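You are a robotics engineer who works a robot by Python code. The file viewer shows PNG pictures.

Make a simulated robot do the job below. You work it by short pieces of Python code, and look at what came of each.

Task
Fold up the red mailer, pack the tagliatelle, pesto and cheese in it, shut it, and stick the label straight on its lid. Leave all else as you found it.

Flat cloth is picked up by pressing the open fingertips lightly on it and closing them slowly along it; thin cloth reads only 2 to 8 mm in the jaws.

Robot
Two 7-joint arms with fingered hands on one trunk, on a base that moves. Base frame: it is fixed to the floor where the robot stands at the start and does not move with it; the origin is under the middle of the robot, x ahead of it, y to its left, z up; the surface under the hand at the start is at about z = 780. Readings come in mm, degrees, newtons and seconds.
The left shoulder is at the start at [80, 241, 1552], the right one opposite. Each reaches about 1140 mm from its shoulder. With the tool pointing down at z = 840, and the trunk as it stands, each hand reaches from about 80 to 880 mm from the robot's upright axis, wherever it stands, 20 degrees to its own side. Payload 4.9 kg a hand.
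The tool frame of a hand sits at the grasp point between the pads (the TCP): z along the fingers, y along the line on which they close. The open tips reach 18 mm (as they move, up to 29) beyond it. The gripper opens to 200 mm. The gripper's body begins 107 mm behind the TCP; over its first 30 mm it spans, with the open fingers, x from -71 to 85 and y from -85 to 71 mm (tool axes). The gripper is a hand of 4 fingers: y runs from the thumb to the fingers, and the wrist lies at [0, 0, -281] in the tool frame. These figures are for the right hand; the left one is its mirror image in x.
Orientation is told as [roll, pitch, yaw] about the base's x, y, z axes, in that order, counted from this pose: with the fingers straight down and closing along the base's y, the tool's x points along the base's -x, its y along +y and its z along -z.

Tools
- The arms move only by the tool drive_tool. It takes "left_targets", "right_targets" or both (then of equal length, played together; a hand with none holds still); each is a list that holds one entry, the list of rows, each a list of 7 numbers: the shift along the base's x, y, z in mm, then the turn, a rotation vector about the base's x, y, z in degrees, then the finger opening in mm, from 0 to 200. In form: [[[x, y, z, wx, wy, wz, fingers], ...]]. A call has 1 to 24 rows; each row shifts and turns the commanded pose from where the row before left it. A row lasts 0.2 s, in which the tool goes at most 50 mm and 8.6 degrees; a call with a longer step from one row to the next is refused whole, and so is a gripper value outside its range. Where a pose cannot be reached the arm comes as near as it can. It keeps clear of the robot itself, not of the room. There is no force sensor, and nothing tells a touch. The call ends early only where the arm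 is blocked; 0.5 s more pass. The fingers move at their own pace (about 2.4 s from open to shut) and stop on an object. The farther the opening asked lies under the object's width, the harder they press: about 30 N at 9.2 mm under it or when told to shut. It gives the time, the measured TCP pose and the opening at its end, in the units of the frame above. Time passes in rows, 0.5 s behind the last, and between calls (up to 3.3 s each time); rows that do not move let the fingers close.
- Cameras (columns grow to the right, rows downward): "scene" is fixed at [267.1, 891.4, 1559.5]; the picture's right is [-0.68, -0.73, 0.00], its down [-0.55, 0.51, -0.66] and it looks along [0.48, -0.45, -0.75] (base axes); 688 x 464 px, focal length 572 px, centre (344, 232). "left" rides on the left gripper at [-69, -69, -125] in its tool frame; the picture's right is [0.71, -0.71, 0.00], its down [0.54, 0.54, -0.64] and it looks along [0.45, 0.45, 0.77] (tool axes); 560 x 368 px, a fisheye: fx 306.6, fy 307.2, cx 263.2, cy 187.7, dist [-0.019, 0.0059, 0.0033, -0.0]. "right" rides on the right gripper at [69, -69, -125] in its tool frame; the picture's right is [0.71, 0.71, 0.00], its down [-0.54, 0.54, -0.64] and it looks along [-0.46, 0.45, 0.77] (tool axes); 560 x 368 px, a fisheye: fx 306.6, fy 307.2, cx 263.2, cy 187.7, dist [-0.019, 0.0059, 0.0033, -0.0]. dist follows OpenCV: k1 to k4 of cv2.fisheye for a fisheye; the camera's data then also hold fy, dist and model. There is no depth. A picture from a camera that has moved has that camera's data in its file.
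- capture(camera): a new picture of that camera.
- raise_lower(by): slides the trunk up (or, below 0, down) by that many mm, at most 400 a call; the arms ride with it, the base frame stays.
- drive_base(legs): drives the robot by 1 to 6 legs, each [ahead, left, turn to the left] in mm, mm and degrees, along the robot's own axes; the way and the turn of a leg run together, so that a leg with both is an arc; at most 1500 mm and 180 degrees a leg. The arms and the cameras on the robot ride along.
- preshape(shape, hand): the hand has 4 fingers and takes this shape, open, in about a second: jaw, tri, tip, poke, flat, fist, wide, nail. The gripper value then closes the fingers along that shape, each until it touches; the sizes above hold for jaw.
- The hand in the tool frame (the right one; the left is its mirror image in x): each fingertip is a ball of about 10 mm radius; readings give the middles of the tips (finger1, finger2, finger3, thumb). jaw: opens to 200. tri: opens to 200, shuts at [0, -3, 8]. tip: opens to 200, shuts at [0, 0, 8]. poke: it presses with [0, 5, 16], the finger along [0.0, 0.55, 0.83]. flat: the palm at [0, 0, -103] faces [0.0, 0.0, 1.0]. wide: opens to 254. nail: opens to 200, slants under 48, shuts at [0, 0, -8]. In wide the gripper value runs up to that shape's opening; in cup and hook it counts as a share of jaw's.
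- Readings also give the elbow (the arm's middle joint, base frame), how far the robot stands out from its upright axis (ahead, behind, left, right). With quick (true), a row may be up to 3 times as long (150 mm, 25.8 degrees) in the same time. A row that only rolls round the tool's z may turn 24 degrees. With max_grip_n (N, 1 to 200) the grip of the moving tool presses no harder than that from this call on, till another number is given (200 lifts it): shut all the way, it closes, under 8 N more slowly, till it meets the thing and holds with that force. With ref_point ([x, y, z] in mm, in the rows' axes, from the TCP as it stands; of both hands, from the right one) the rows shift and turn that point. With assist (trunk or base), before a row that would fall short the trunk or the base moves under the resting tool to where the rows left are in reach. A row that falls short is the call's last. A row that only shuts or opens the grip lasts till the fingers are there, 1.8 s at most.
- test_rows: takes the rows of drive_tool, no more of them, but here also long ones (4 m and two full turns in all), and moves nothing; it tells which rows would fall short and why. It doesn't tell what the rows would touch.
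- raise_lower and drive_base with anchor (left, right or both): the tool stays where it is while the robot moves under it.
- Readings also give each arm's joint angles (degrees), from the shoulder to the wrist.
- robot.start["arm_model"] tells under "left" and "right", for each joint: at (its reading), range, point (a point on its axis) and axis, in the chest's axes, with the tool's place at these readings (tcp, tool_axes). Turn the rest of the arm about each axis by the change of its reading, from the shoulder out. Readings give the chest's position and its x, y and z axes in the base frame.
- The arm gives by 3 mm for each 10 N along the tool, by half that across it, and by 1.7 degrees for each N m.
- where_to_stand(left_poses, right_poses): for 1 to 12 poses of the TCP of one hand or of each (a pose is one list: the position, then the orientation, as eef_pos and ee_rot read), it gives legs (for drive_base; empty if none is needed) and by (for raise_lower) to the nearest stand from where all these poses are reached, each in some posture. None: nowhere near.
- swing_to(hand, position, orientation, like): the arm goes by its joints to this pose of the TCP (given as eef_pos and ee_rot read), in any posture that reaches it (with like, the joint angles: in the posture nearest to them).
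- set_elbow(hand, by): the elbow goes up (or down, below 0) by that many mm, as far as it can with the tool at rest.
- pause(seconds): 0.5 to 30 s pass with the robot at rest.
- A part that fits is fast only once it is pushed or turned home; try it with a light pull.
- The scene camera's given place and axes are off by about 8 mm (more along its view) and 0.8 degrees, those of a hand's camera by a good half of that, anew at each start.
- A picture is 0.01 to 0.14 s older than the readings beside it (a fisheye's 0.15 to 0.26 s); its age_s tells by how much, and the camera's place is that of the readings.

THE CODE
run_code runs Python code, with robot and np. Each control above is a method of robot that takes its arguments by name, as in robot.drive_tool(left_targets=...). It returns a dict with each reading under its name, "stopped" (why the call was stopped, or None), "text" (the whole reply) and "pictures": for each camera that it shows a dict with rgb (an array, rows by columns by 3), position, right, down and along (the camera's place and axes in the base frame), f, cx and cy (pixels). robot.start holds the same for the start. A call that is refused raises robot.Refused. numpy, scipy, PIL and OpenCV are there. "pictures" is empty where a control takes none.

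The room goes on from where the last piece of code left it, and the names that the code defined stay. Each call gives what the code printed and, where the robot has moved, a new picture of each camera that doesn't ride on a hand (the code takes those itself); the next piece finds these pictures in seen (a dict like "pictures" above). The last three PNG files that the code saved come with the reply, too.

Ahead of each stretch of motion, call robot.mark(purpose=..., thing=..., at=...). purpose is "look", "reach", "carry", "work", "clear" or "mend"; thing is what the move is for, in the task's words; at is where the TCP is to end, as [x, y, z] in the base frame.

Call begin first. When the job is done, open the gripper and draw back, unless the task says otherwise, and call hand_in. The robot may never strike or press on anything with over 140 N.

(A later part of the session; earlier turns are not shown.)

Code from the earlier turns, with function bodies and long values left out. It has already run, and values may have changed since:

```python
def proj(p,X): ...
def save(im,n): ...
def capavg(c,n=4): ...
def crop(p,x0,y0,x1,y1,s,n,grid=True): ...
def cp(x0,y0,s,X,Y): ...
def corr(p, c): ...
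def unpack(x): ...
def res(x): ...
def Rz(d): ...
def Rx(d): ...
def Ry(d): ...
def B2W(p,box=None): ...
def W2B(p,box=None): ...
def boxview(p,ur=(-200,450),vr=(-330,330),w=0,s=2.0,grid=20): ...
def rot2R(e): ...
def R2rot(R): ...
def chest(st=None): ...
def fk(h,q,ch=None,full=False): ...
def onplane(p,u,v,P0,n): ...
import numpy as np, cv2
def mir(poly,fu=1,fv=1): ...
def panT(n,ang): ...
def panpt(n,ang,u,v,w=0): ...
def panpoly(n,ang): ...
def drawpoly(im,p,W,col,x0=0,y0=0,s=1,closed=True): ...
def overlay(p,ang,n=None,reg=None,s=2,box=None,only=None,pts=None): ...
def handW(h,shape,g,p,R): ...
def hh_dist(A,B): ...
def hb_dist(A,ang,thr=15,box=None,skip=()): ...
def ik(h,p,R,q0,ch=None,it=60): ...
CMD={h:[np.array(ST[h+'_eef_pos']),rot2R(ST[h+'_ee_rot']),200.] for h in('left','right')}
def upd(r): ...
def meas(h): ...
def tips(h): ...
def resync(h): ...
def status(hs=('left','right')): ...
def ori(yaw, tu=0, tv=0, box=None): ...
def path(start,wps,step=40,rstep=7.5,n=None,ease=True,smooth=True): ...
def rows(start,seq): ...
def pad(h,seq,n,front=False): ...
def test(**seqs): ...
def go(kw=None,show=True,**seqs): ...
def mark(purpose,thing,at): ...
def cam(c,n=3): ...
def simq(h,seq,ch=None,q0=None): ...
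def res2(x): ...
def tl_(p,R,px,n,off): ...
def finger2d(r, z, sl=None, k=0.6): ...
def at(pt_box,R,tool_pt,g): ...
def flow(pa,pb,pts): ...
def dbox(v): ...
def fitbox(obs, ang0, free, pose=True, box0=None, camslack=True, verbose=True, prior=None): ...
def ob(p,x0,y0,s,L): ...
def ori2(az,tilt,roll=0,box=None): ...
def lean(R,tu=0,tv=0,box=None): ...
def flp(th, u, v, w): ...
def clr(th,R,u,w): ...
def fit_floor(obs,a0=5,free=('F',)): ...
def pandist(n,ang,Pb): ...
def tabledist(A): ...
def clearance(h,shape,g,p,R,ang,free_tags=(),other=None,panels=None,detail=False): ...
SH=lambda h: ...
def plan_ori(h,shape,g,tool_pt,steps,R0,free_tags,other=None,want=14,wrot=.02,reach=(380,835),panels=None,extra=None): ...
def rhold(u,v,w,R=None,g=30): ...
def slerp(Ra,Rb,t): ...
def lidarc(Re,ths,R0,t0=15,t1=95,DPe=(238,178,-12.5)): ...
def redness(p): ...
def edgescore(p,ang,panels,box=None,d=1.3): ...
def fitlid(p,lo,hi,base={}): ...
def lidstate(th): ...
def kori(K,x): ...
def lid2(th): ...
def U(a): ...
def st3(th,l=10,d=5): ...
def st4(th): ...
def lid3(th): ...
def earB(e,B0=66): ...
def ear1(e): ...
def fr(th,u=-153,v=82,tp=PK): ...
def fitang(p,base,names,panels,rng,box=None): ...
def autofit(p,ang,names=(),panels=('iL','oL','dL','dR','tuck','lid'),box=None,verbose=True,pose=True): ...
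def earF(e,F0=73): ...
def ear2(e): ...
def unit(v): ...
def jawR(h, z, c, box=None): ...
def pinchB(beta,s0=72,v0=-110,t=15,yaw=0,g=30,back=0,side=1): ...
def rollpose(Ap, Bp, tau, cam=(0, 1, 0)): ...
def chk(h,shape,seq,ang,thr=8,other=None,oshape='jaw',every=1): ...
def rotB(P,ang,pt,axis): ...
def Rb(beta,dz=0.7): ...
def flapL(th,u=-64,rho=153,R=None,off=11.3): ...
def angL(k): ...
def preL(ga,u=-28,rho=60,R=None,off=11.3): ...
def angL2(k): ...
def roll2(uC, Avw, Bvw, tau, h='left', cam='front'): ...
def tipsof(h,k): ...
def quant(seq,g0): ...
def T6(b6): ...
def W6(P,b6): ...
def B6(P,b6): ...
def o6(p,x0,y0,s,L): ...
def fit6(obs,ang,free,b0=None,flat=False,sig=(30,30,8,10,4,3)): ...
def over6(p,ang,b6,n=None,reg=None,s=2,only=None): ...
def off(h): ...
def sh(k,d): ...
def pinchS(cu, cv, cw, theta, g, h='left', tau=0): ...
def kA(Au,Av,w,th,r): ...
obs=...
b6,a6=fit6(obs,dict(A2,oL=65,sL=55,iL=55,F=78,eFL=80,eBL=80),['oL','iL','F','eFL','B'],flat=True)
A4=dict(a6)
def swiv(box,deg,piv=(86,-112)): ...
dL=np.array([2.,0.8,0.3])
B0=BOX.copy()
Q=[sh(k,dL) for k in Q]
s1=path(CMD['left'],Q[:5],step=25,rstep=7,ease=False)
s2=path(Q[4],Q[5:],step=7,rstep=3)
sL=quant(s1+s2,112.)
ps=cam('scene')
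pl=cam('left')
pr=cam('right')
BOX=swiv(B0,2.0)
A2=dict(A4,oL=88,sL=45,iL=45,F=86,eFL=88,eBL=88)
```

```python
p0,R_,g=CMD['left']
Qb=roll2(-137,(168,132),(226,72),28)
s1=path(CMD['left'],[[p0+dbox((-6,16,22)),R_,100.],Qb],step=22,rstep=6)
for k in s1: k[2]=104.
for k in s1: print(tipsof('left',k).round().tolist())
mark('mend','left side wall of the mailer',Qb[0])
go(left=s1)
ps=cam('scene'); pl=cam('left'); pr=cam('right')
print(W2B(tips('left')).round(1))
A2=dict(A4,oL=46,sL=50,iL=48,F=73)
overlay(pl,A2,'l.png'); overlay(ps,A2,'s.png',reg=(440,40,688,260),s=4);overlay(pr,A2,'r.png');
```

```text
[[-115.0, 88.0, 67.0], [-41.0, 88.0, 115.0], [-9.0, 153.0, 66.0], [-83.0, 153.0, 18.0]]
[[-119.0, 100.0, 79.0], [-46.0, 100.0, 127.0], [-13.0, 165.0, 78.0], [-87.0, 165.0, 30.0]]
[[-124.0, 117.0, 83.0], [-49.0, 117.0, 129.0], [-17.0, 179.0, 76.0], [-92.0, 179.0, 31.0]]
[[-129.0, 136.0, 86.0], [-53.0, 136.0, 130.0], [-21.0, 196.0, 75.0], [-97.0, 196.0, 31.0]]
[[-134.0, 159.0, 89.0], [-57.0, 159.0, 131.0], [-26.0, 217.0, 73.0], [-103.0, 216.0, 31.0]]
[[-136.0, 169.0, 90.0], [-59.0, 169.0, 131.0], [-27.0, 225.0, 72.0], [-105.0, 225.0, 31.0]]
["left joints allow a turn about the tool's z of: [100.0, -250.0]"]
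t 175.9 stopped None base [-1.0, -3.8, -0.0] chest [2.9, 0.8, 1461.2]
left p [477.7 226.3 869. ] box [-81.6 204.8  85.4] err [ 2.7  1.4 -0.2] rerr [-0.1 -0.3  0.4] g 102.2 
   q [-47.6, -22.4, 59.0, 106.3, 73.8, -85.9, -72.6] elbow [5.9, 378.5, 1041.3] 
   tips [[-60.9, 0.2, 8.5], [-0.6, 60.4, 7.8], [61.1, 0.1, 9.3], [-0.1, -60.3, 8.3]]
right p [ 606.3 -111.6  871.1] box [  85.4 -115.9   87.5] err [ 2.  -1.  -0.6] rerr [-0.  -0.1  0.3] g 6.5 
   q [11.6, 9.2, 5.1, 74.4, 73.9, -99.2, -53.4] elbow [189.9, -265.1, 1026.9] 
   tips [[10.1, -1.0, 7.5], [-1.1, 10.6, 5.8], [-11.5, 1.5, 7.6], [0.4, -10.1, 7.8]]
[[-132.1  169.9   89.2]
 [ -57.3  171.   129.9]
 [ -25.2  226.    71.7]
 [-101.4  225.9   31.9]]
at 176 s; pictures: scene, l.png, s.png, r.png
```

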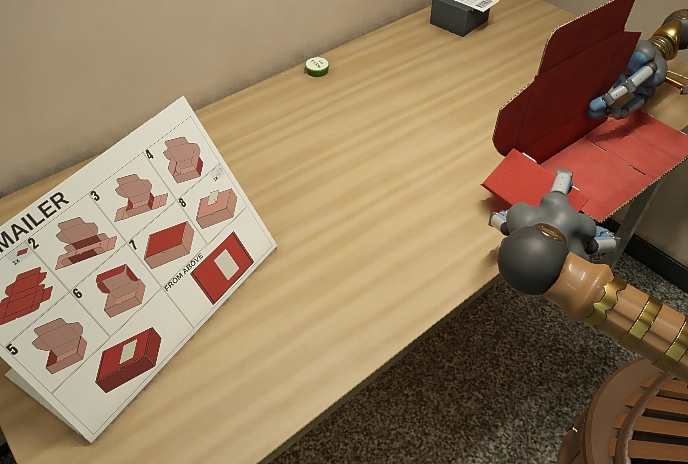

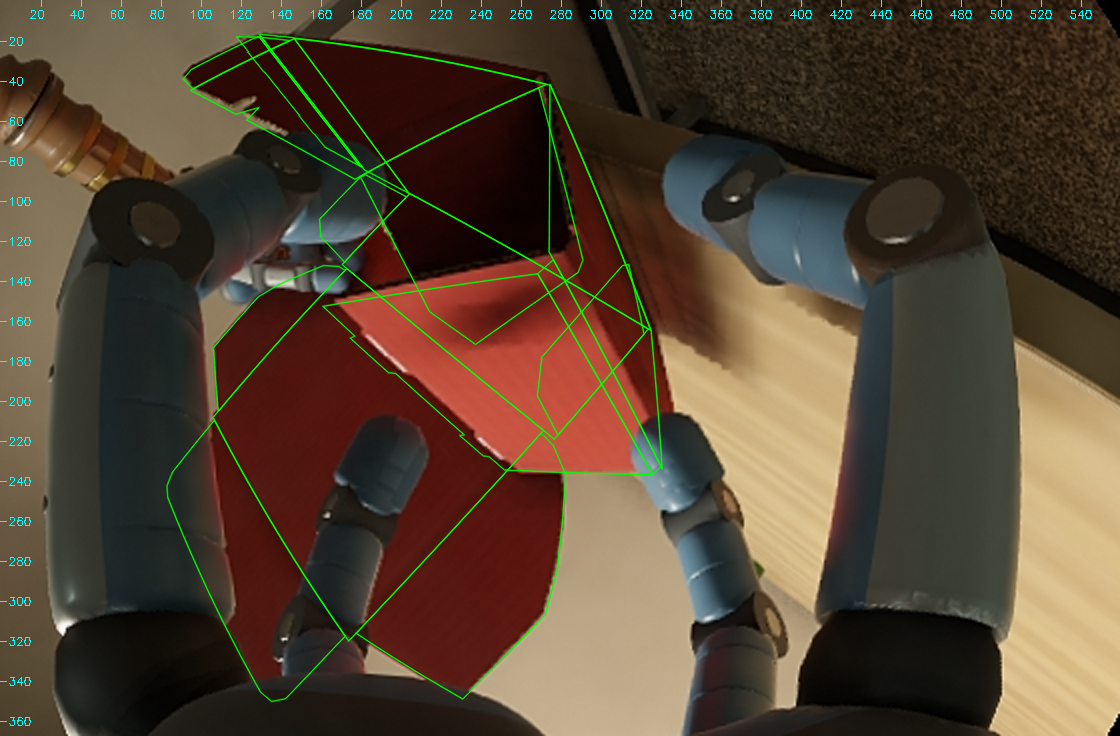

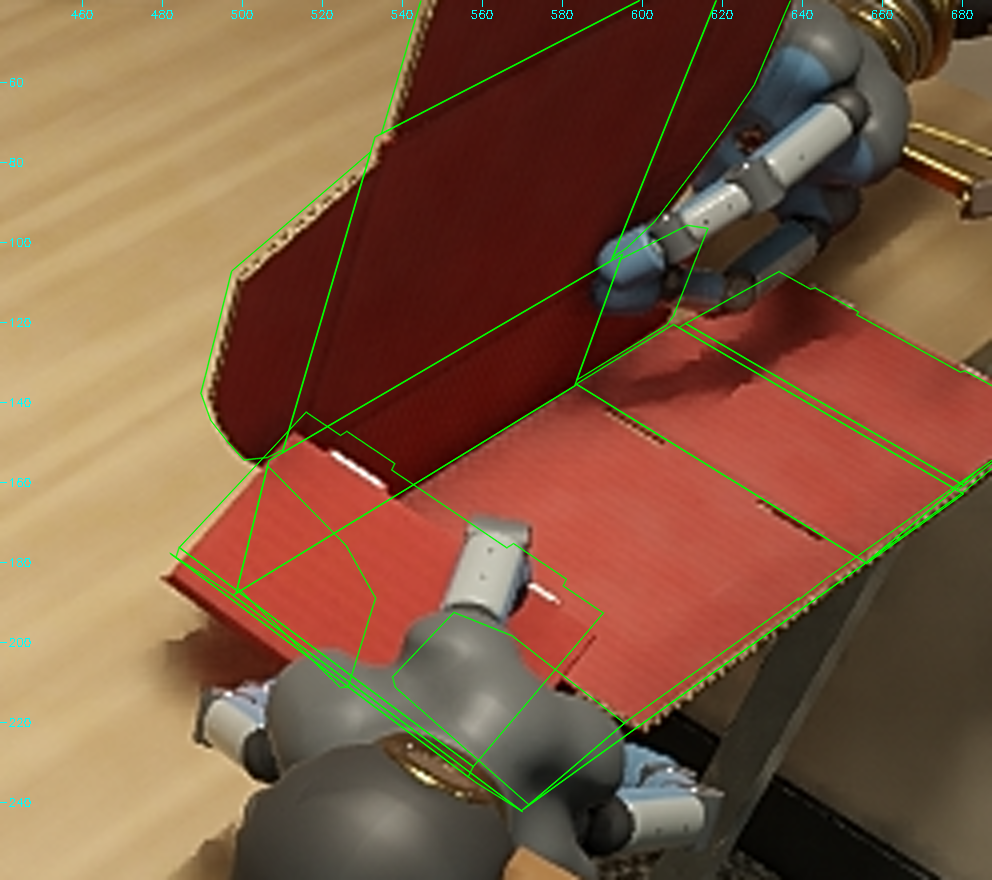

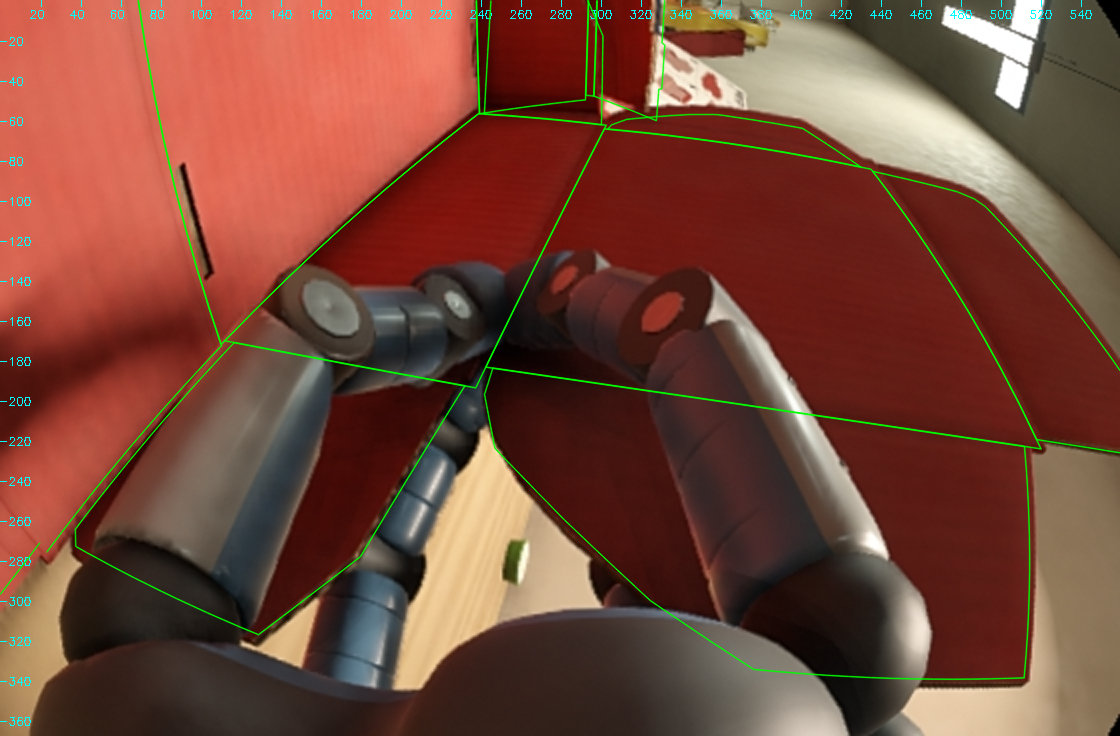

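```python
obs=o6(pl,0,0,2,[('oL',(-86.5,132,-2),547,74),('oL',(-86.5,216,-2),576,243),('iL',(-83,222,-2),563,256),('iL',(-80,303,-1),335,300),('iL',(80,303,-2),515,472),('dL',(304,195,-1),462,697),('lid',(337,121,0),350,636),('eFR',(-150,-211,-1),183,77)])\
 +o6(ps,440,40,4,[('iL',(80,303,-2),292,432),('iL',(-80,303,-2),597,637),('oL',(86.5,216,-2),163,578),('dL',(304,195,-1),238,280),('floor',(-31,-126.5,0),757,501),('floor',(-60,-126.5,0),820,539),('floor',(60,-126.5,0),605,409),('F',(-168,130,-1),645,728),('F',[(-168,-10,-1),(-168,-130,-1)],900,540)])\
 +o6(pr,0,0,2,[('floor',(86,130,0),478,106),('B',(169,130,0),603,117)])
b6,a6=fit6(obs,dict(A2,oL=42,sL=50,iL=50,F=73),['oL','iL','F','B'],flat=True)
over6(pl,a6,b6,'l.png'); over6(ps,a6,b6,'s.png',reg=(440,40,688,260),s=4)
BOX=b6[:4].copy(); A4=dict(a6); print(W2B(tips('left')).round(1)); print(panpoly('iL',a6)[[0,2]].round(),panpoly('oL',a6)[2].round())
```

```text
b6 [533.24  12.67 783.6   -5.84   0.     0.  ] sd [0.96 0.91 9.6  0.27 4.8  3.6 ] {'oL': (39.5, 0.5), 'iL': (53.0, 0.6), 'F': (71.3, 1.2), 'B': (88.3, 0.5)} res [0.1 8.1 1.9 0.8 1.4 1.2 3.  6.1 0.8 1.4 0.6 1.6 1.8 1.6 1.7 0.5 0.7 1.1 2.1]
[[-128.   172.8   89.2]
 [ -53.2  172.8  129.9]
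 [ -20.3  227.3   71.7]
 [ -96.5  228.3   31.9]]
[[-83. 197.  59.]
 [ 80. 133. 109.]] [ 86. 197.  53.]
at 176 s; pictures: l.png, s.png
```

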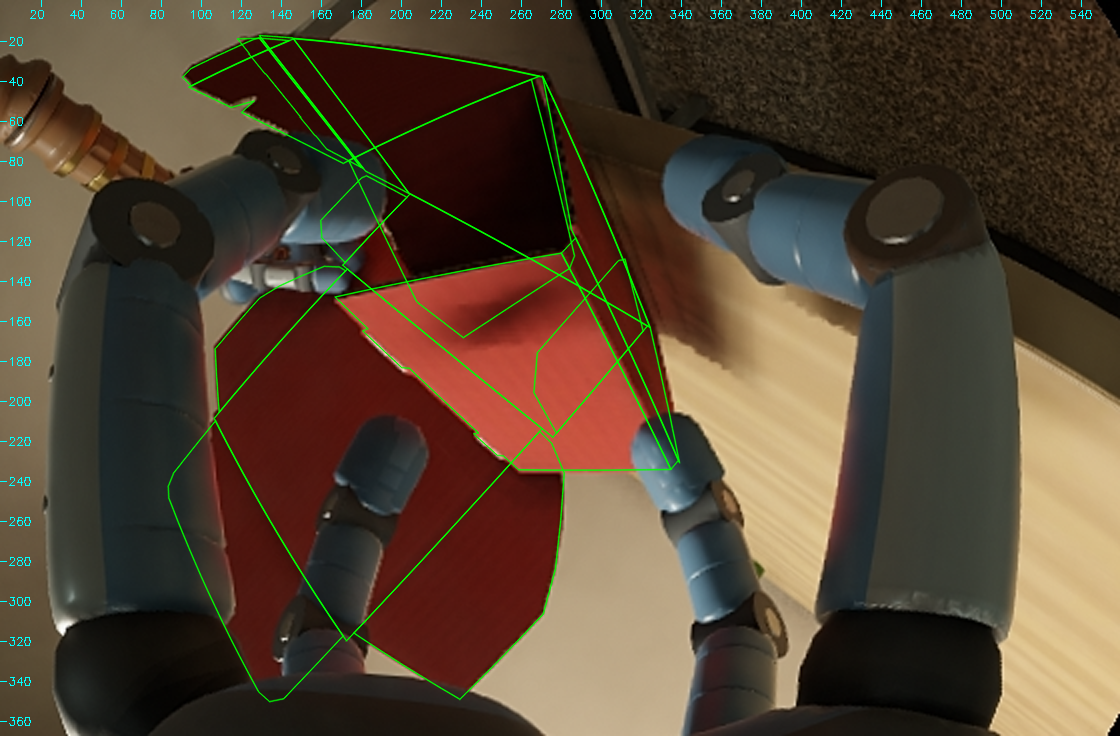

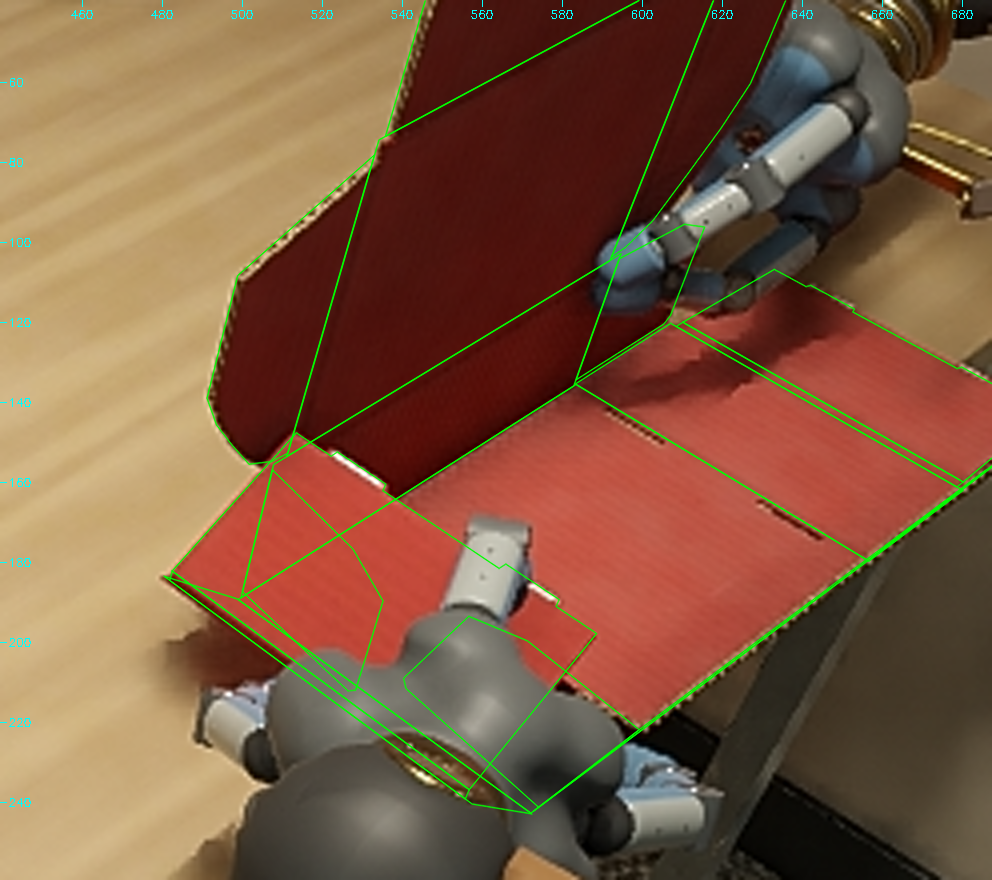

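```python
def roll3(uC,Bvw,psi,tau,g=76.,h='left',cam='front'):
    d=(g/2+10)*np.sqrt(2); ps_=np.radians(psi); dv=d/np.sqrt(1+(np.tan(np.radians(tau))*np.sin(ps_))**2)
    k=roll2(uC,(Bvw[0]-dv*np.cos(ps_),Bvw[1]+dv*np.sin(ps_)),Bvw,tau,h,cam); k[2]=g; return k
dL=np.array([2.3,0.8,0.3])
M=[roll3(-122,(226,42),68,18),roll3(-120,(208,29),73,15),roll3(-120,(185,29),77,15),roll3(-123,(173.5,41),66,22),roll3(-124,(161,50),55,32),roll3(-111,(152,54),48,34),roll3(-102.5,(144.5,57),40,33)]
SS=[(39.5,103,71),(39.5,103,71),(39.5,103,71),(55,103,71),(70,100,71),(80,95,80),(88,90,86)]
for k,(al,be,F_) in zip(M,SS):
    a=dict(A4,oL=al,sL=be/2,iL=be/2,F=F_,eBL=max(77,al),eFL=max(80,al)); Hh=handW('left','jaw',k[2],k[0],k[1])
    print(tipsof('left',k).round().tolist(),hb_dist(Hh,a,6),'tab',tabledist(Hh).min().round())
M=[sh(k,dL) for k in M]
s1=path(CMD['left'],M[:3],step=18,rstep=6,ease=False); s2=path(M[2],M[3:],step=10,rstep=4.5)
sL=[[k[0],k[1],76.] for k in s1+s2]; print(len(s1),len(sL))
chk('left','jaw',sL[:len(s1)],A4,thr=10); print(simq('left',sL)[::4].round()); test(left=sL);
```

```text
[[-122.0, 202.0, 81.0], [-57.0, 202.0, 102.0], [-38.0, 226.0, 42.0], [-102.0, 226.0, 21.0]] {} tab 34.0
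[[-120.0, 189.0, 74.0], [-54.0, 189.0, 92.0], [-38.0, 208.0, 29.0], [-103.0, 208.0, 11.0]] {} tab 18.0
[[-120.0, 170.0, 75.0], [-54.0, 170.0, 93.0], [-37.0, 185.0, 29.0], [-103.0, 185.0, 11.0]] {'oL': (-1.1, 27), 'iL': (-1.9, 17)} tab 16.0
[[-123.0, 148.0, 74.0], [-60.0, 148.0, 99.0], [-37.0, 173.0, 41.0], [-99.0, 173.0, 16.0]] {'eFL': (0.2, 17), 'oL': (-1.9, 27), 'iL': (-1.1, 17)} tab 33.0
[[-124.0, 126.0, 64.0], [-66.0, 126.0, 99.0], [-36.0, 161.0, 50.0], [-93.0, 161.0, 14.0]] {'F': (2.8, 7), 'eFL': (4.6, 7), 'oL': (-2.2, 27), 'iL': (-2.7, 17)} tab 39.0
[[-111.0, 111.0, 61.0], [-55.0, 111.0, 99.0], [-24.0, 152.0, 54.0], [-81.0, 152.0, 16.0]] {'F': (1.6, 7), 'eFL': (-2.9, 27), 'oL': (-2.1, 27), 'iL': (-3.6, 17)} tab 29.0
[[-102.0, 97.0, 60.0], [-46.0, 97.0, 97.0], [-19.0, 144.0, 57.0], [-76.0, 144.0, 20.0]] {'F': (-0.1, 7), 'eFL': (-0.4, 27), 'oL': (-1.9, 27), 'iL': (-4.7, 17)} tab 28.0
6 17
0 [-81. 214.  82.] 76 {} tab 54 37 
1 [-82. 219.  76.] 76 {} tab 51 27 
2 [-83. 220.  70.] 76 {} tab 41 27 
3 [-83. 219.  61.] 76 {} tab 29 21 
4 [-81. 202.  54.] 76 {'iL': (6.0, 17)} tab 17 21 
5 [-81. 184.  54.] 76 {'oL': (-1.5, 27), 'iL': (-2.9, 17)} tab 16 21 
[[ -52.  -19.   67.  100.   76.  -93.  -74.    0.]
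 [ -83.  -15.   97.   76.   86. -104.  -77.    0.]
 [ -55.   -9.   74.   87.   76. -105.  -79.    0.]
 [ -44.  -21.   51.  100.   79.  -82.  -82.    0.]
 [ -42.  -24.   42.  110.   66.  -70.  -70.    0.]]
every row is in reach
left fingertips at the last pose, as now bent (base frame): [[429.0, 113.0, 844.0], [501.0, 106.0, 891.0], [540.0, 163.0, 839.0], [468.0, 171.0, 793.0]]
at 176 s; pictures: scene
```

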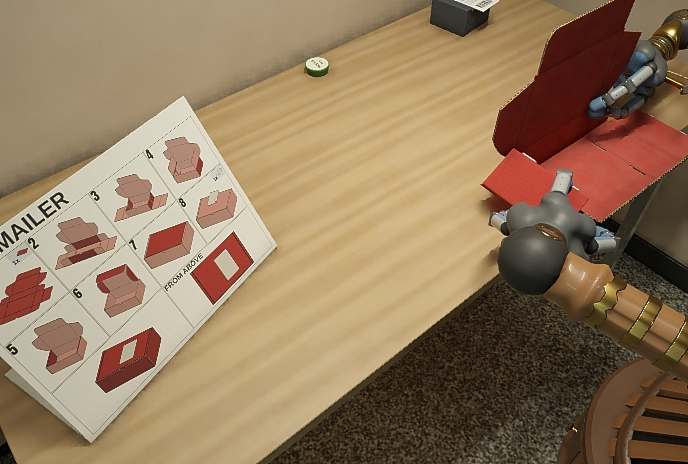

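```python
mark('work','left side wall of the mailer',sL[-1][0])
go(left=sL)
ps=cam('scene'); pl=cam('left'); pr=cam('right')
print(W2B(tips('left')).round(1))
A2=dict(A4,oL=88,sL=45,iL=45,F=86,eFL=88,eBL=88)
overlay(pl,A2,'l.png'); overlay(ps,A2,'s.png',reg=(440,40,688,260),s=4);overlay(pr,A2,'r.png');
```

```text
["left joints allow a turn about the tool's z of: [110.0, -250.0]"]
t 180.0 stopped None base [-1.0, -3.8, -0.0] chest [2.9, 0.7, 1461.1]
left p [481.4 146.5 847.3] box [-65.2 127.9  63.7] err [1.3 2.6 0.6] rerr [0.1 0.1 0.2] g 75.8 
   q [-47.0, -27.4, 43.5, 111.0, 68.0, -66.4, -68.5] elbow [-20.0, 391.2, 1052.5] 
   tips [[-48.5, 0.5, 8.1], [-0.6, 48.0, 7.9], [48.2, -0.1, 8.3], [0.8, -47.3, 8.1]]
right p [ 605.8 -112.6  869.9] box [  84.9 -117.2   86.3] err [ 1.5 -2.  -1.8] rerr [-0.  -0.3  0. ] g 6.5 
   q [11.8, 9.2, 5.2, 74.4, 73.9, -99.2, -53.5] elbow [189.4, -266.8, 1029.8] 
   tips [[10.1, -1.0, 7.5], [-1.1, 10.6, 5.8], [-11.5, 1.5, 7.6], [0.4, -10.1, 7.8]]
[[-103.8   97.5   61. ]
 [ -47.1   98.    97.6]
 [ -20.4  146.3   57. ]
 [ -76.7  146.2   20.9]]
at 180 s; pictures: scene, l.png, s.png, r.png
```

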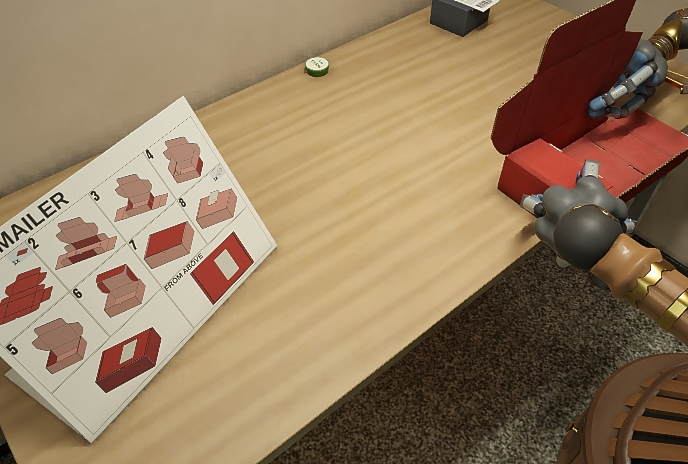

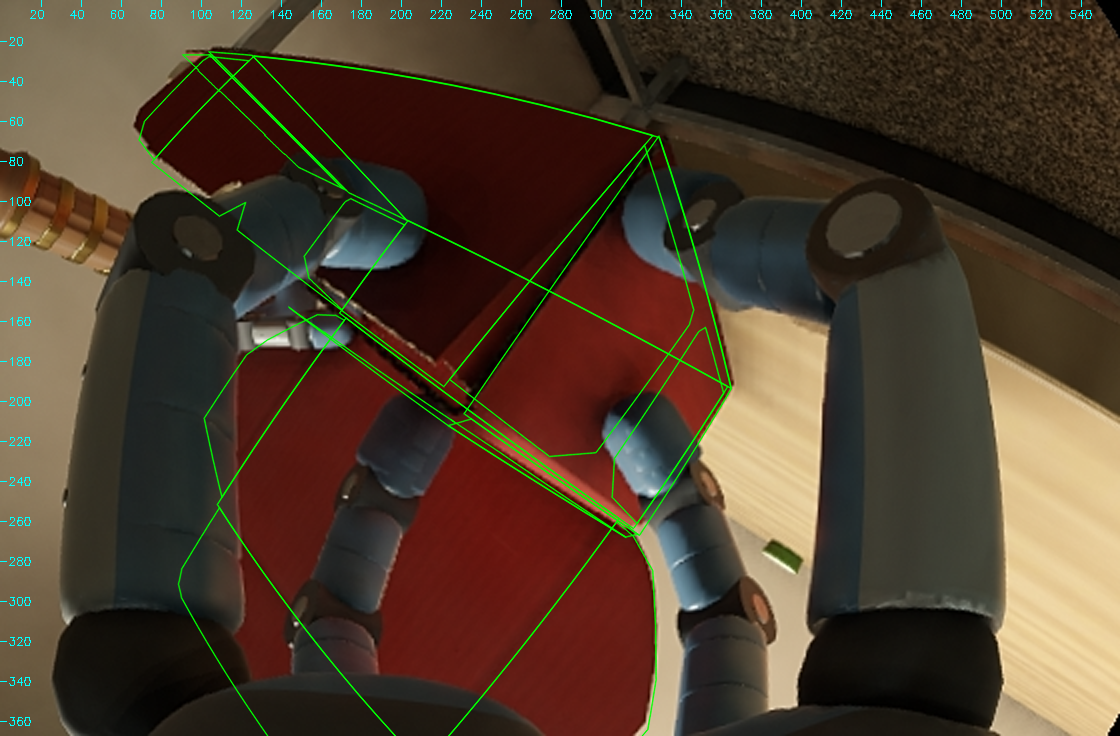

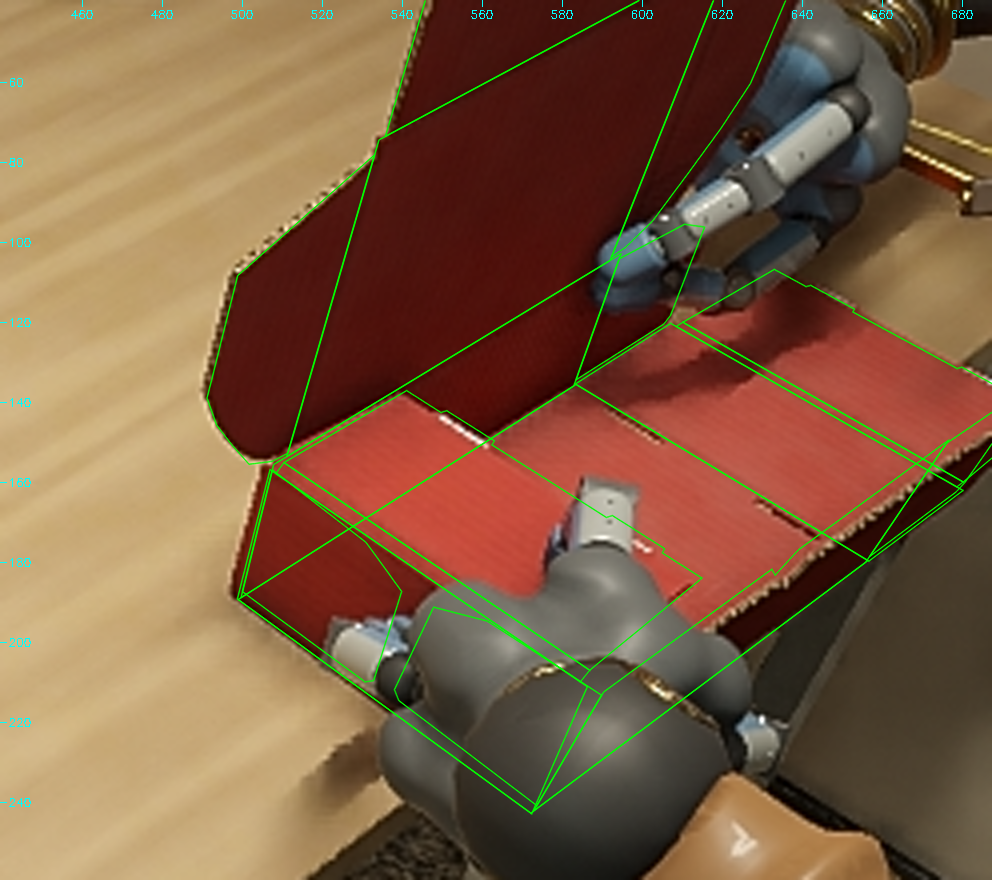

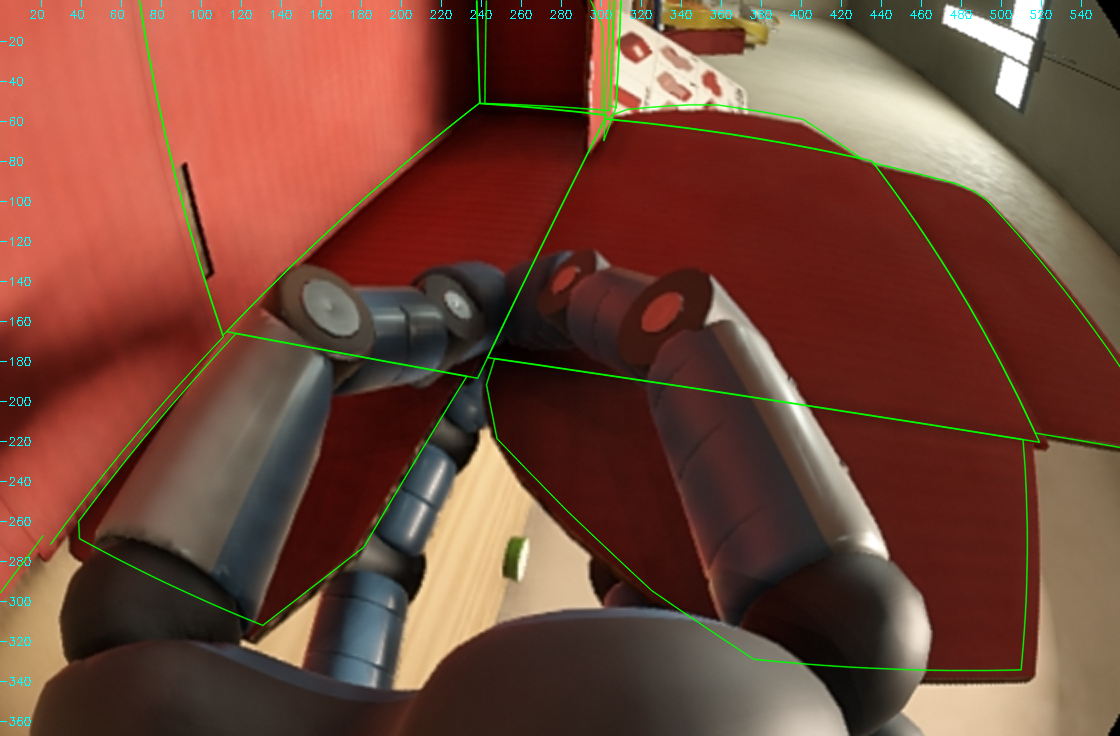

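```python
dL=np.array([1.3,2.2,0.5])
N_=[roll3(-98.5,(143,58),38,33),roll3(-98,(142,60),18,28),roll3(-98,(144,58),2,25),roll3(-106,(150,58),-2,25)]
for k in N_: print(tipsof('left',k).round().tolist())
def pinchW(h,u,v,w,g,lean_=0,tau=0,side=1):
    # symmetric pinch across a side wall, camera on the inner side; side=+1 left wall
    z=np.array([np.sin(np.radians(tau)),side*np.sin(np.radians(lean_)),-1.]); R=jawR(h,z,(0,-side,0))
    return [B2W((u,v,w))-R@np.array([0,0,8.]),R,g]
A5=dict(A4,oL=88,sL=66,iL=68,F=86,B=85,lid=0,eBL=90,eFL=90)
HL=handW('left','jaw',76,*N_[-1][:2])
for u in (15,22,28):
  for tau in (0,5):
    for w in (100,60,22):
        k=pinchW('right',u,121,w,54,0,tau); Hh=handW('right','jaw',54,k[0],k[1])
        q=simq('right',path(CMD['right'],[k],n=20))[-1]
        print(u,tau,w,hh_dist(Hh,HL),hb_dist(Hh,A5,12),q.round())
```

```text
[[-98.0, 93.0, 60.0], [-42.0, 93.0, 97.0], [-16.0, 143.0, 58.0], [-73.0, 143.0, 21.0]]
[[-98.0, 78.0, 49.0], [-38.0, 78.0, 81.0], [-27.0, 142.0, 60.0], [-87.0, 142.0, 28.0]]
[[-98.0, 76.0, 32.0], [-36.0, 76.0, 60.0], [-35.0, 144.0, 58.0], [-97.0, 144.0, 29.0]]
[[-106.0, 82.0, 27.0], [-44.0, 82.0, 56.0], [-46.0, 150.0, 58.0], [-107.0, 150.0, 29.0]]
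15 0 100 (4.8, 11, 20) {'oL': (8.3, 17), 'sL': (7.8, 17), 'iL': (11.1, 17)} [ -12.   26.  -35.   88.   16. -109.  -79.    0.]
15 0 60 (-5.6, 10, 21) {'eFL': (4.8, 17), 'eBL': (4.8, 27), 'oL': (0.7, 17), 'iL': (-8.9, 7)} [ -13.   24.  -35.   84.   14. -104.  -81.    0.]
15 0 22 (-15.0, 0, 11) {'lid': (9.8, 50), 'eFL': (4.8, 17), 'eBL': (4.8, 27), 'dL': (9.8, 50), 'oL': (2.0, 17), 'iL': (-9.9, 1)} [ -13.   23.  -34.   80.   13. -100.  -81.    0.]
15 5 100 (1.3, 11, 20) {'oL': (6.5, 17), 'sL': (6.1, 17), 'iL': (9.9, 17)} [ -13.   23.  -36.   92.   10. -108.  -80.    0.]
15 5 60 (-11.1, 10, 21) {'eFL': (4.8, 17), 'eBL': (4.8, 27), 'oL': (0.6, 27), 'sL': (11.4, 22), 'iL': (-10.6, 7)} [ -13.   22.  -35.   88.    9. -103.  -80.    0.]
15 5 22 (-16.2, 0, 11) {'floor': (9.7, 7), 'eFL': (4.8, 17), 'eBL': (4.8, 27), 'oL': (1.9, 27), 'iL': (-11.0, 31)} [-14.  21. -35.  83.   8. -98. -81.   0.]
22 0 100 (11.4, 11, 20) {'lid': (9.6, 50), 'dL': (9.6, 50), 'oL': (8.3, 17), 'sL': (7.8, 17), 'iL': (11.1, 17)} [ -12.   27.  -35.   87.   16. -109.  -80.    0.]
22 0 60 (0.9, 10, 21) {'lid': (6.1, 50), 'eFL': (5.5, 17), 'eBL': (4.8, 27), 'dL': (6.1, 50), 'oL': (0.7, 17), 'iL': (-8.9, 37)} [ -13.   25.  -35.   83.   15. -104.  -81.    0.]
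22 0 22 (-8.1, 0, 11) {'B': (9.6, 30), 'lid': (2.8, 50), 'eFL': (4.9, 17), 'eBL': (4.8, 27), 'dL': (2.8, 50), 'oL': (2.0, 17), 'iL': (-9.9, 1)} [-13.  24. -34.  79.  14. -99. -82.   0.]
22 5 100 (7.3, 11, 20) {'oL': (6.5, 17), 'sL': (6.1, 17), 'iL': (9.9, 17)} [ -12.   24.  -36.   91.   10. -107.  -80.    0.]
22 5 60 (-4.5, 10, 21) {'eFL': (5.5, 17), 'eBL': (4.8, 27), 'oL': (0.6, 27), 'sL': (11.4, 22), 'iL': (-10.6, 7)} [ -13.   23.  -35.   87.    9. -102.  -81.    0.]
22 5 22 (-11.8, 0, 11) {'floor': (9.7, 7), 'eFL': (4.9, 17), 'eBL': (4.8, 27), 'oL': (1.9, 27), 'iL': (-11.0, 31)} [-14.  22. -35.  83.   8. -97. -81.   0.]
28 0 100 (17.2, 11, 20) {'lid': (3.6, 50), 'tuck': (7.1, 50), 'dL': (3.6, 50), 'oL': (8.3, 17), 'sL': (7.8, 17), 'iL': (11.1, 17)} [ -12.   27.  -35.   86.   16. -108.  -80.    0.]
28 0 60 (6.7, 10, 21) {'lid': (0.1, 50), 'eFL': (8.1, 17), 'eBL': (4.8, 27), 'dL': (0.1, 50), 'oL': (0.7, 17), 'iL': (-8.9, 37)} [ -13.   26.  -35.   82.   15. -104.  -81.    0.]
28 0 22 (-2.2, 0, 11) {'B': (3.7, 30), 'lid': (-3.2, 50), 'eFL': (6.7, 17), 'eBL': (4.8, 27), 'dL': (-3.2, 50), 'oL': (2.0, 17), 'iL': (-9.9, 1)} [-13.  25. -34.  78.  14. -99. -82.   0.]
28 5 100 (12.7, 11, 20) {'oL': (6.5, 17), 'sL': (6.1, 17), 'iL': (9.9, 17)} [ -12.   25.  -36.   90.   11. -107.  -80.    0.]
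28 5 60 (1.4, 10, 21) {'eFL': (8.0, 17), 'eBL': (4.8, 27), 'oL': (0.6, 27), 'sL': (11.4, 22), 'iL': (-10.6, 7)} [ -13.   23.  -35.   86.    9. -102.  -81.    0.]
28 5 22 (-6.3, 0, 11) {'floor': (9.7, 7), 'B': (9.3, 30), 'lid': (9.3, 30), 'eFL': (6.7, 17), 'eBL': (4.8, 27), 'dL': (9.3, 50), 'oL': (1.9, 27), 'iL': (-11.0, 31)} [-14.  22. -35.  82.   9. -97. -81.   0.]
at 180 s; pictures: none, as the robot has not moved
```

```python
N_=[roll3(-98,(143,58),38,33),roll3(-97.5,(142,60),18,28),roll3(-97.5,(144,59),2,24),roll3(-98,(147,60),-13,22)]
for k in N_: print(tipsof('left',k).round().tolist())
N_=[sh(k,dL) for k in N_]
s1=path(CMD['left'],N_[:1],n=2); s2=path(N_[0],N_[1:],step=10,rstep=6)
sL=s1+s2; print(len(sL),simq('left',sL)[::3].round(),simq('left',sL)[-1].round())
go(left=sL)
ps=cam('scene'); pl=cam('left'); pr=cam('right')
print(W2B(tips('left')).round(1))
A2=dict(A4,oL=88,sL=70,iL=72,F=87,eFL=90,eBL=90)
overlay(pl,A2,'l.png'); overlay(ps,A2,'s.png',reg=(440,40,688,260),s=4);overlay(pr,A2,'r.png',reg=(160,0,400,120),s=4);
```

```text
[[-98.0, 93.0, 60.0], [-41.0, 93.0, 97.0], [-16.0, 143.0, 58.0], [-73.0, 143.0, 21.0]]
[[-97.0, 78.0, 49.0], [-38.0, 78.0, 81.0], [-27.0, 142.0, 60.0], [-86.0, 142.0, 28.0]]
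[[-98.0, 76.0, 34.0], [-35.0, 76.0, 61.0], [-34.0, 144.0, 59.0], [-96.0, 144.0, 31.0]]
[[-98.0, 81.0, 19.0], [-35.0, 81.0, 45.0], [-41.0, 147.0, 60.0], [-104.0, 147.0, 35.0]]
13 [[-48. -27.  43. 111.  66. -66. -67.   0.]
 [-47. -28.  38. 117.  51. -64. -54.   0.]
 [-47. -26.  29. 124.  22. -70. -33.   0.]
 [-50. -21.  22. 124.  -2. -83. -20.   0.]
 [-53. -16.  17. 120. -18. -93. -14.   0.]] [-53. -16.  17. 120. -18. -93. -14.   0.]
["left joints allow a turn about the tool's z of: [180.0, -200.0]"]
t 183.9 stopped None base [-1.0, -3.8, -0.0] chest [3.6, 0.2, 1461.5]
left p [473.1 130.5 829.9] box [-71.8 111.1  46.3] err [ 1.9  1.1 -0.1] rerr [ 0.  -0.3 -0.2] g 75.7 
   q [-52.2, -16.9, 16.6, 120.4, -18.6, -92.0, -14.1] elbow [30.6, 320.3, 1021.0] 
   tips [[-48.5, 0.5, 8.1], [-0.6, 48.0, 7.9], [46.8, -0.5, 8.0], [-0.5, -47.6, 8.3]]
right p [ 605.7 -112.7  871.2] box [  84.9 -117.3   87.6] err [ 1.4 -2.1 -0.5] rerr [ 0.2 -0.2  0.2] g 6.6 
   q [11.7, 9.2, 5.2, 74.4, 73.9, -99.2, -53.5] elbow [190.7, -265.9, 1027.3] 
   tips [[9.7, 0.6, 7.1], [-1.1, 10.6, 5.8], [-11.5, 1.5, 7.6], [0.4, -10.1, 7.8]]
[[ -97.2   79.5   18.4]
 [ -34.9   79.5   44.2]
 [ -41.5  145.4   59.1]
 [-103.2  145.5   33.4]]
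at 184 s; pictures: scene, l.png, s.png, r.png
```

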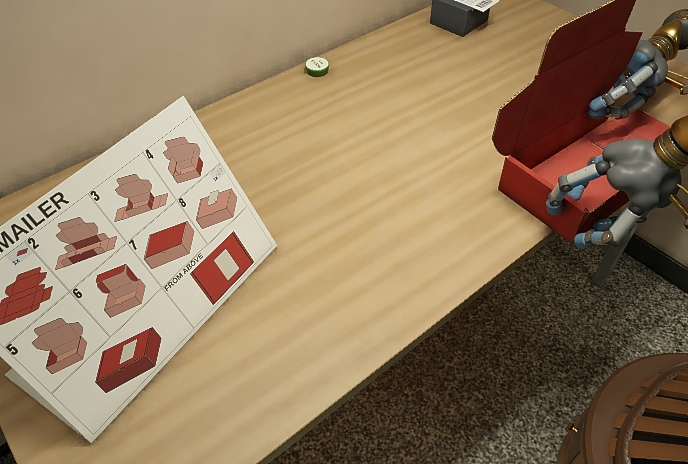

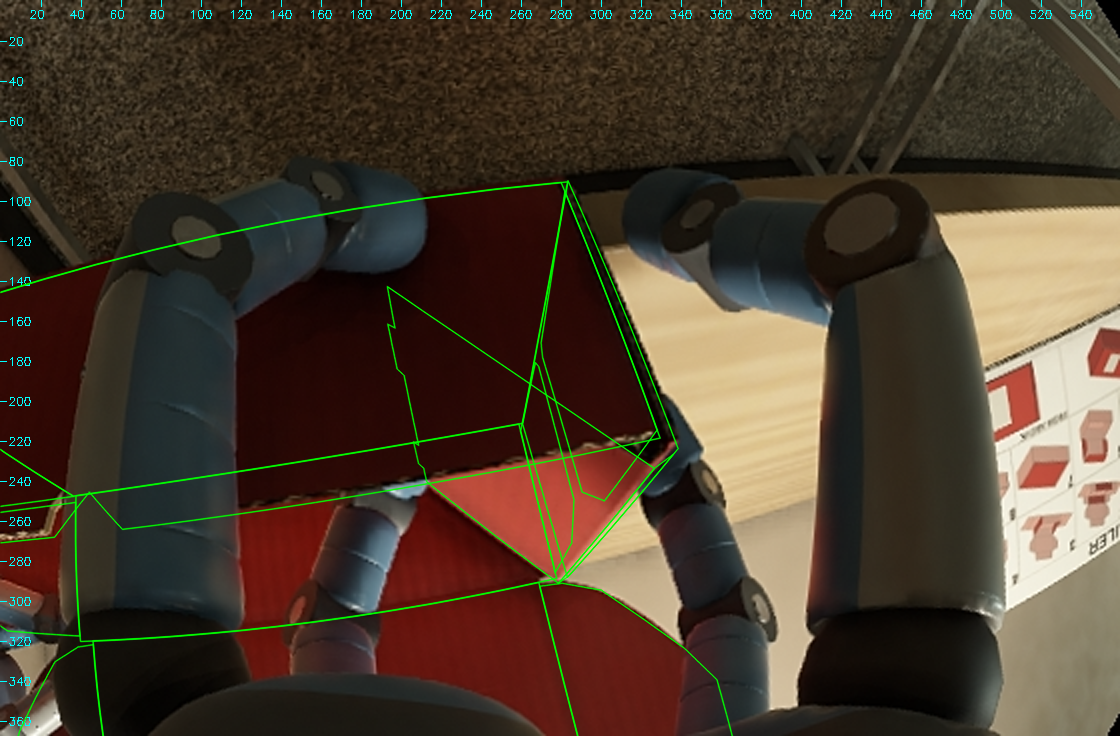

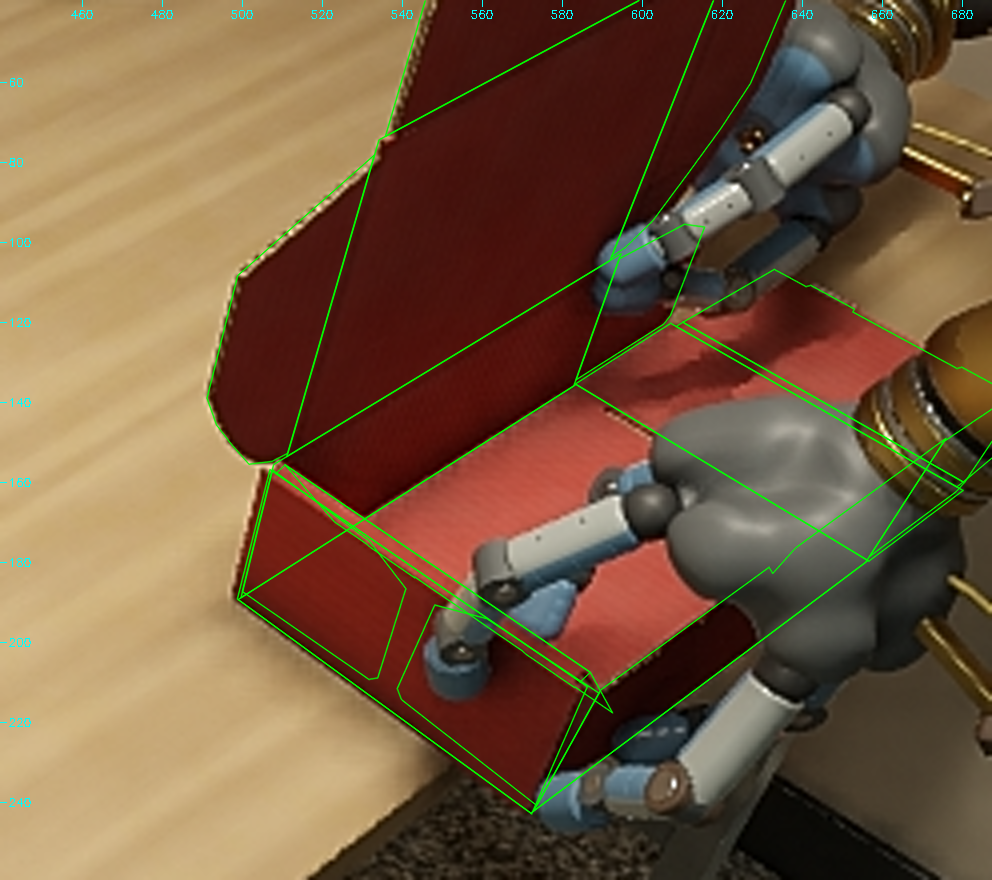

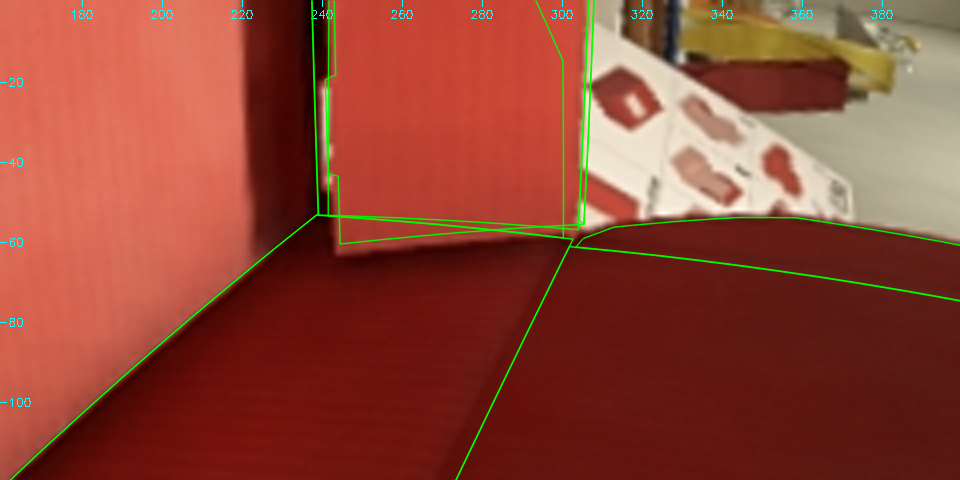

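```python
def pushR(u,v,w,down=38,yaw=12,g=0.,h='right',side=1):
    d,y=np.radians(down),np.radians(yaw); z=np.array([np.cos(d)*np.sin(y),side*np.cos(d)*np.cos(y),-np.sin(d)]); R=jawR(h,z,(0,0,1))
    return [B2W((u,v,w))-R@np.array([0,0,8.]),R,g]
dR=np.array([1.4,-1.5,-0.5])
A5=dict(A4,oL=88,sL=70,iL=70,F=86,B=86,lid=1,eBL=90,eFL=90)
p0,R_,_=CMD['right']; zR=R_[:,2]
Pq=pushR(28,30,82)
w=[[p0-60*zR,R_,40.],[p0-108*zR+dbox((-8,0,0)),R_,40.],[B2W((38,-212,118)),slerp(R_,Pq[1],.2),20.],[B2W((14,-130,130)),slerp(R_,Pq[1],.6),0.],[B2W((16,-40,112)),slerp(R_,Pq[1],.92),0.],Pq]
sR=path([p0,R_,40.],w,step=42,rstep=8); 
for k in sR: k[2]=40. if k[2]>39 else 0.
chk('right','jaw',sR,A5,thr=14,other=[CMD['left']]); print(simq('right',sR)[::3].round())
for c in ((28,62,60),(28,80,47),(28,89,30),(28,93,14)):
    k=pushR(*c); Hh=handW('right','jaw',0,k[0],k[1]); print(c,hb_dist(Hh,A5,10),hh_dist(Hh,handW('left','jaw',76,*meas('left'))),simq('right',path(sR[-1],[k],n=4),q0=simq('right',sR)[-1][:7])[-1].round())
test(right=[[p0,R_,40.]]+sR);
```

```text
0 [  84. -135.   93.] 40 {'B': (2.1, 27), 'lid': (0.2, 17), 'eBR': (1.9, 27), 'dR': (0.1, 17)} tab 50 20 (172.9, 7, 10)
1 [  83. -175.  103.] 40 {'eBR': (0.9, 27), 'dR': (-1.3, 17)} tab 60 20 (207.8, 7, 10)
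2 [  77. -218.  113.] 40 {'dR': (9.4, 17)} tab 71 20 (246.5, 7, 10)
3 [  63. -220.  116.] 0 {} tab 78 50 (249.6, 7, 10)
4 [  45. -216.  117.] 0 {} tab 82 20 (240.7, 7, 10)
5 [  36. -210.  119.] 0 {} tab 82 20 (232.2, 7, 10)
6 [  30. -198.  121.] 0 {} tab 85 20 (220.1, 7, 10)
7 [  24. -182.  125.] 0 {} tab 88 20 (203.4, 37, 10)
8 [  19. -163.  128.] 0 {} tab 93 20 (183.9, 37, 10)
9 [  16. -143.  130.] 0 {} tab 97 20 (163.7, 37, 10)
10 [  13. -124.  130.] 0 {} tab 101 20 (144.3, 37, 10)
11 [  13. -104.  128.] 0 {} tab 101 21 (124.9, 37, 10)
12 [ 13. -83. 123.] 0 {} tab 99 21 (104.3, 37, 10)
13 [ 15. -59. 117.] 0 {} tab 95 21 (82.0, 37, 10)
14 [ 17. -31. 109.] 0 {} tab 90 21 (57.6, 32, 10)
15 [23.  7. 94.] 0 {} tab 76 27 (30.3, 31, 10)
16 [27. 24. 87.] 0 {} tab 69 17 (24.4, 31, 10)
[[  13.   10.    6.   74.   73. -101.  -53.    0.]
 [  19.    9.   10.   79.   72. -110.  -46.    0.]
 [  17.   -0.   10.   94.   71. -104.  -19.    0.]
 [  14.   -7.    5.  105.   66.  -95.   10.    0.]
 [  10.   -9.   -2.  110.   57.  -87.   39.    0.]
 [   5.   -5.  -10.  106.   47.  -79.   66.    0.]]
(28, 62, 60) {} (10.4, 30, 10) [  2.  -3. -14. 100.  45. -72.  70.   0.]
(28, 80, 47) {'iL': (-3.6, 27)} (7.9, 30, 10) [  1.  -3. -15.  97.  45. -69.  70.   0.]
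(28, 89, 30) {'iL': (-10.6, 2)} (0.5, 30, 10) [  1.  -2. -16.  95.  45. -66.  69.   0.]
(28, 93, 14) {'floor': (-1.6, 17), 'iL': (-9.3, 1)} (-6.1, 30, 10) [  0.  -2. -16.  92.  46. -64.  68.   0.]
every row is in reach
right fingertips at the last pose, as now bent (base frame): [[572.0, 40.0, 871.0], [569.0, 30.0, 859.0], [556.0, 35.0, 859.0], [559.0, 44.0, 871.0]]
at 184 s; pictures: scene
```

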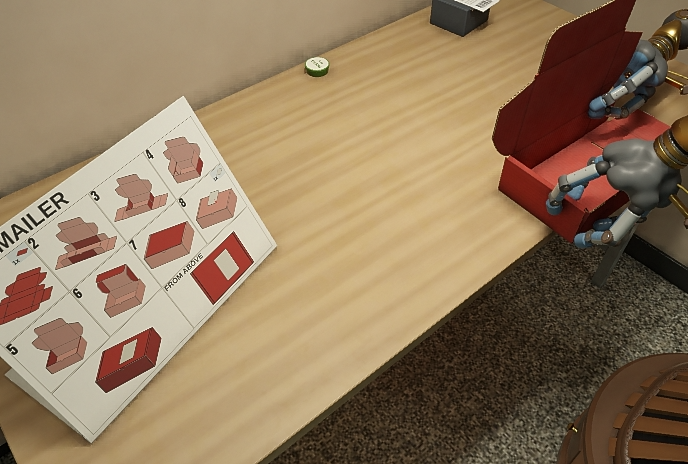

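```python
Pq=pushR(28,52,66)
w=[[p0-60*zR+dbox((2,0,0)),R_,46.],[p0-110*zR+dbox((-4,0,0)),R_,46.],[B2W((38,-212,118)),slerp(R_,Pq[1],.2),20.],[B2W((14,-130,128)),slerp(R_,Pq[1],.6),0.],[B2W((17,-35,108)),slerp(R_,Pq[1],.92),0.],sh(Pq,dR)]
sR=path([p0,R_,46.],w,step=42,rstep=8)
for i,k in enumerate(sR): k[2]=46. if i<4 else 0.
sR=[[p0,R_,46.]]+sR
mark('reach','left inner wall of the mailer',Pq[0])
go(right=sR,kw=dict(max_grip_n=15))
ps=cam('scene'); pl=cam('left'); pr=cam('right')
print(W2B(tips('left')).round(1),W2B(tips('right')).round(1))
overlay(pl,A5,'l.png'); overlay(ps,A5,'s.png',reg=(440,40,688,260),s=4);overlay(pr,A5,'r.png');
```

```text
["right joints allow a turn about the tool's z of: [100.0, -240.0]"]
t 189.2 stopped None base [-1.0, -3.8, -0.0] chest [3.6, -0.1, 1460.7]
left p [473.4 131.  829.5] box [-71.6 111.6  45.9] err [ 2.2  1.6 -0.5] rerr [-0.1 -0.3 -0.1] g 75.5 
   q [-52.2, -16.9, 16.6, 120.3, -18.7, -91.9, -14.1] elbow [30.6, 320.3, 1021.0] 
   tips [[-48.5, 0.5, 8.1], [0.0, 46.9, 9.0], [48.6, 0.0, 7.8], [-0.5, -47.6, 8.3]]
right p [563.8  55.9 855.9] box [26.  46.1 72.3] err [ 0.7 -1.2  0.9] rerr [ 0.1  0.1 -0.2] g 0.0 
   q [2.8, -4.4, -13.5, 102.2, 45.5, -73.2, 69.5] elbow [85.3, -232.2, 1010.9] 
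   tips [[12.7, 0.2, 8.9], [-0.4, 7.3, 9.2], [-10.8, 0.1, 9.7], [0.5, -7.5, 9.4]]
[[ -96.9   80.    18. ]
 [ -34.6   81.6   43. ]
 [ -40.   146.8   59.6]
 [-103.   146.    33. ]] [[37.5 56.4 73.8]
 [31.6 48.9 62.3]
 [19.2 50.6 60.3]
 [23.5 57.8 71. ]]
at 189 s; pictures: scene, l.png, s.png, r.png
```

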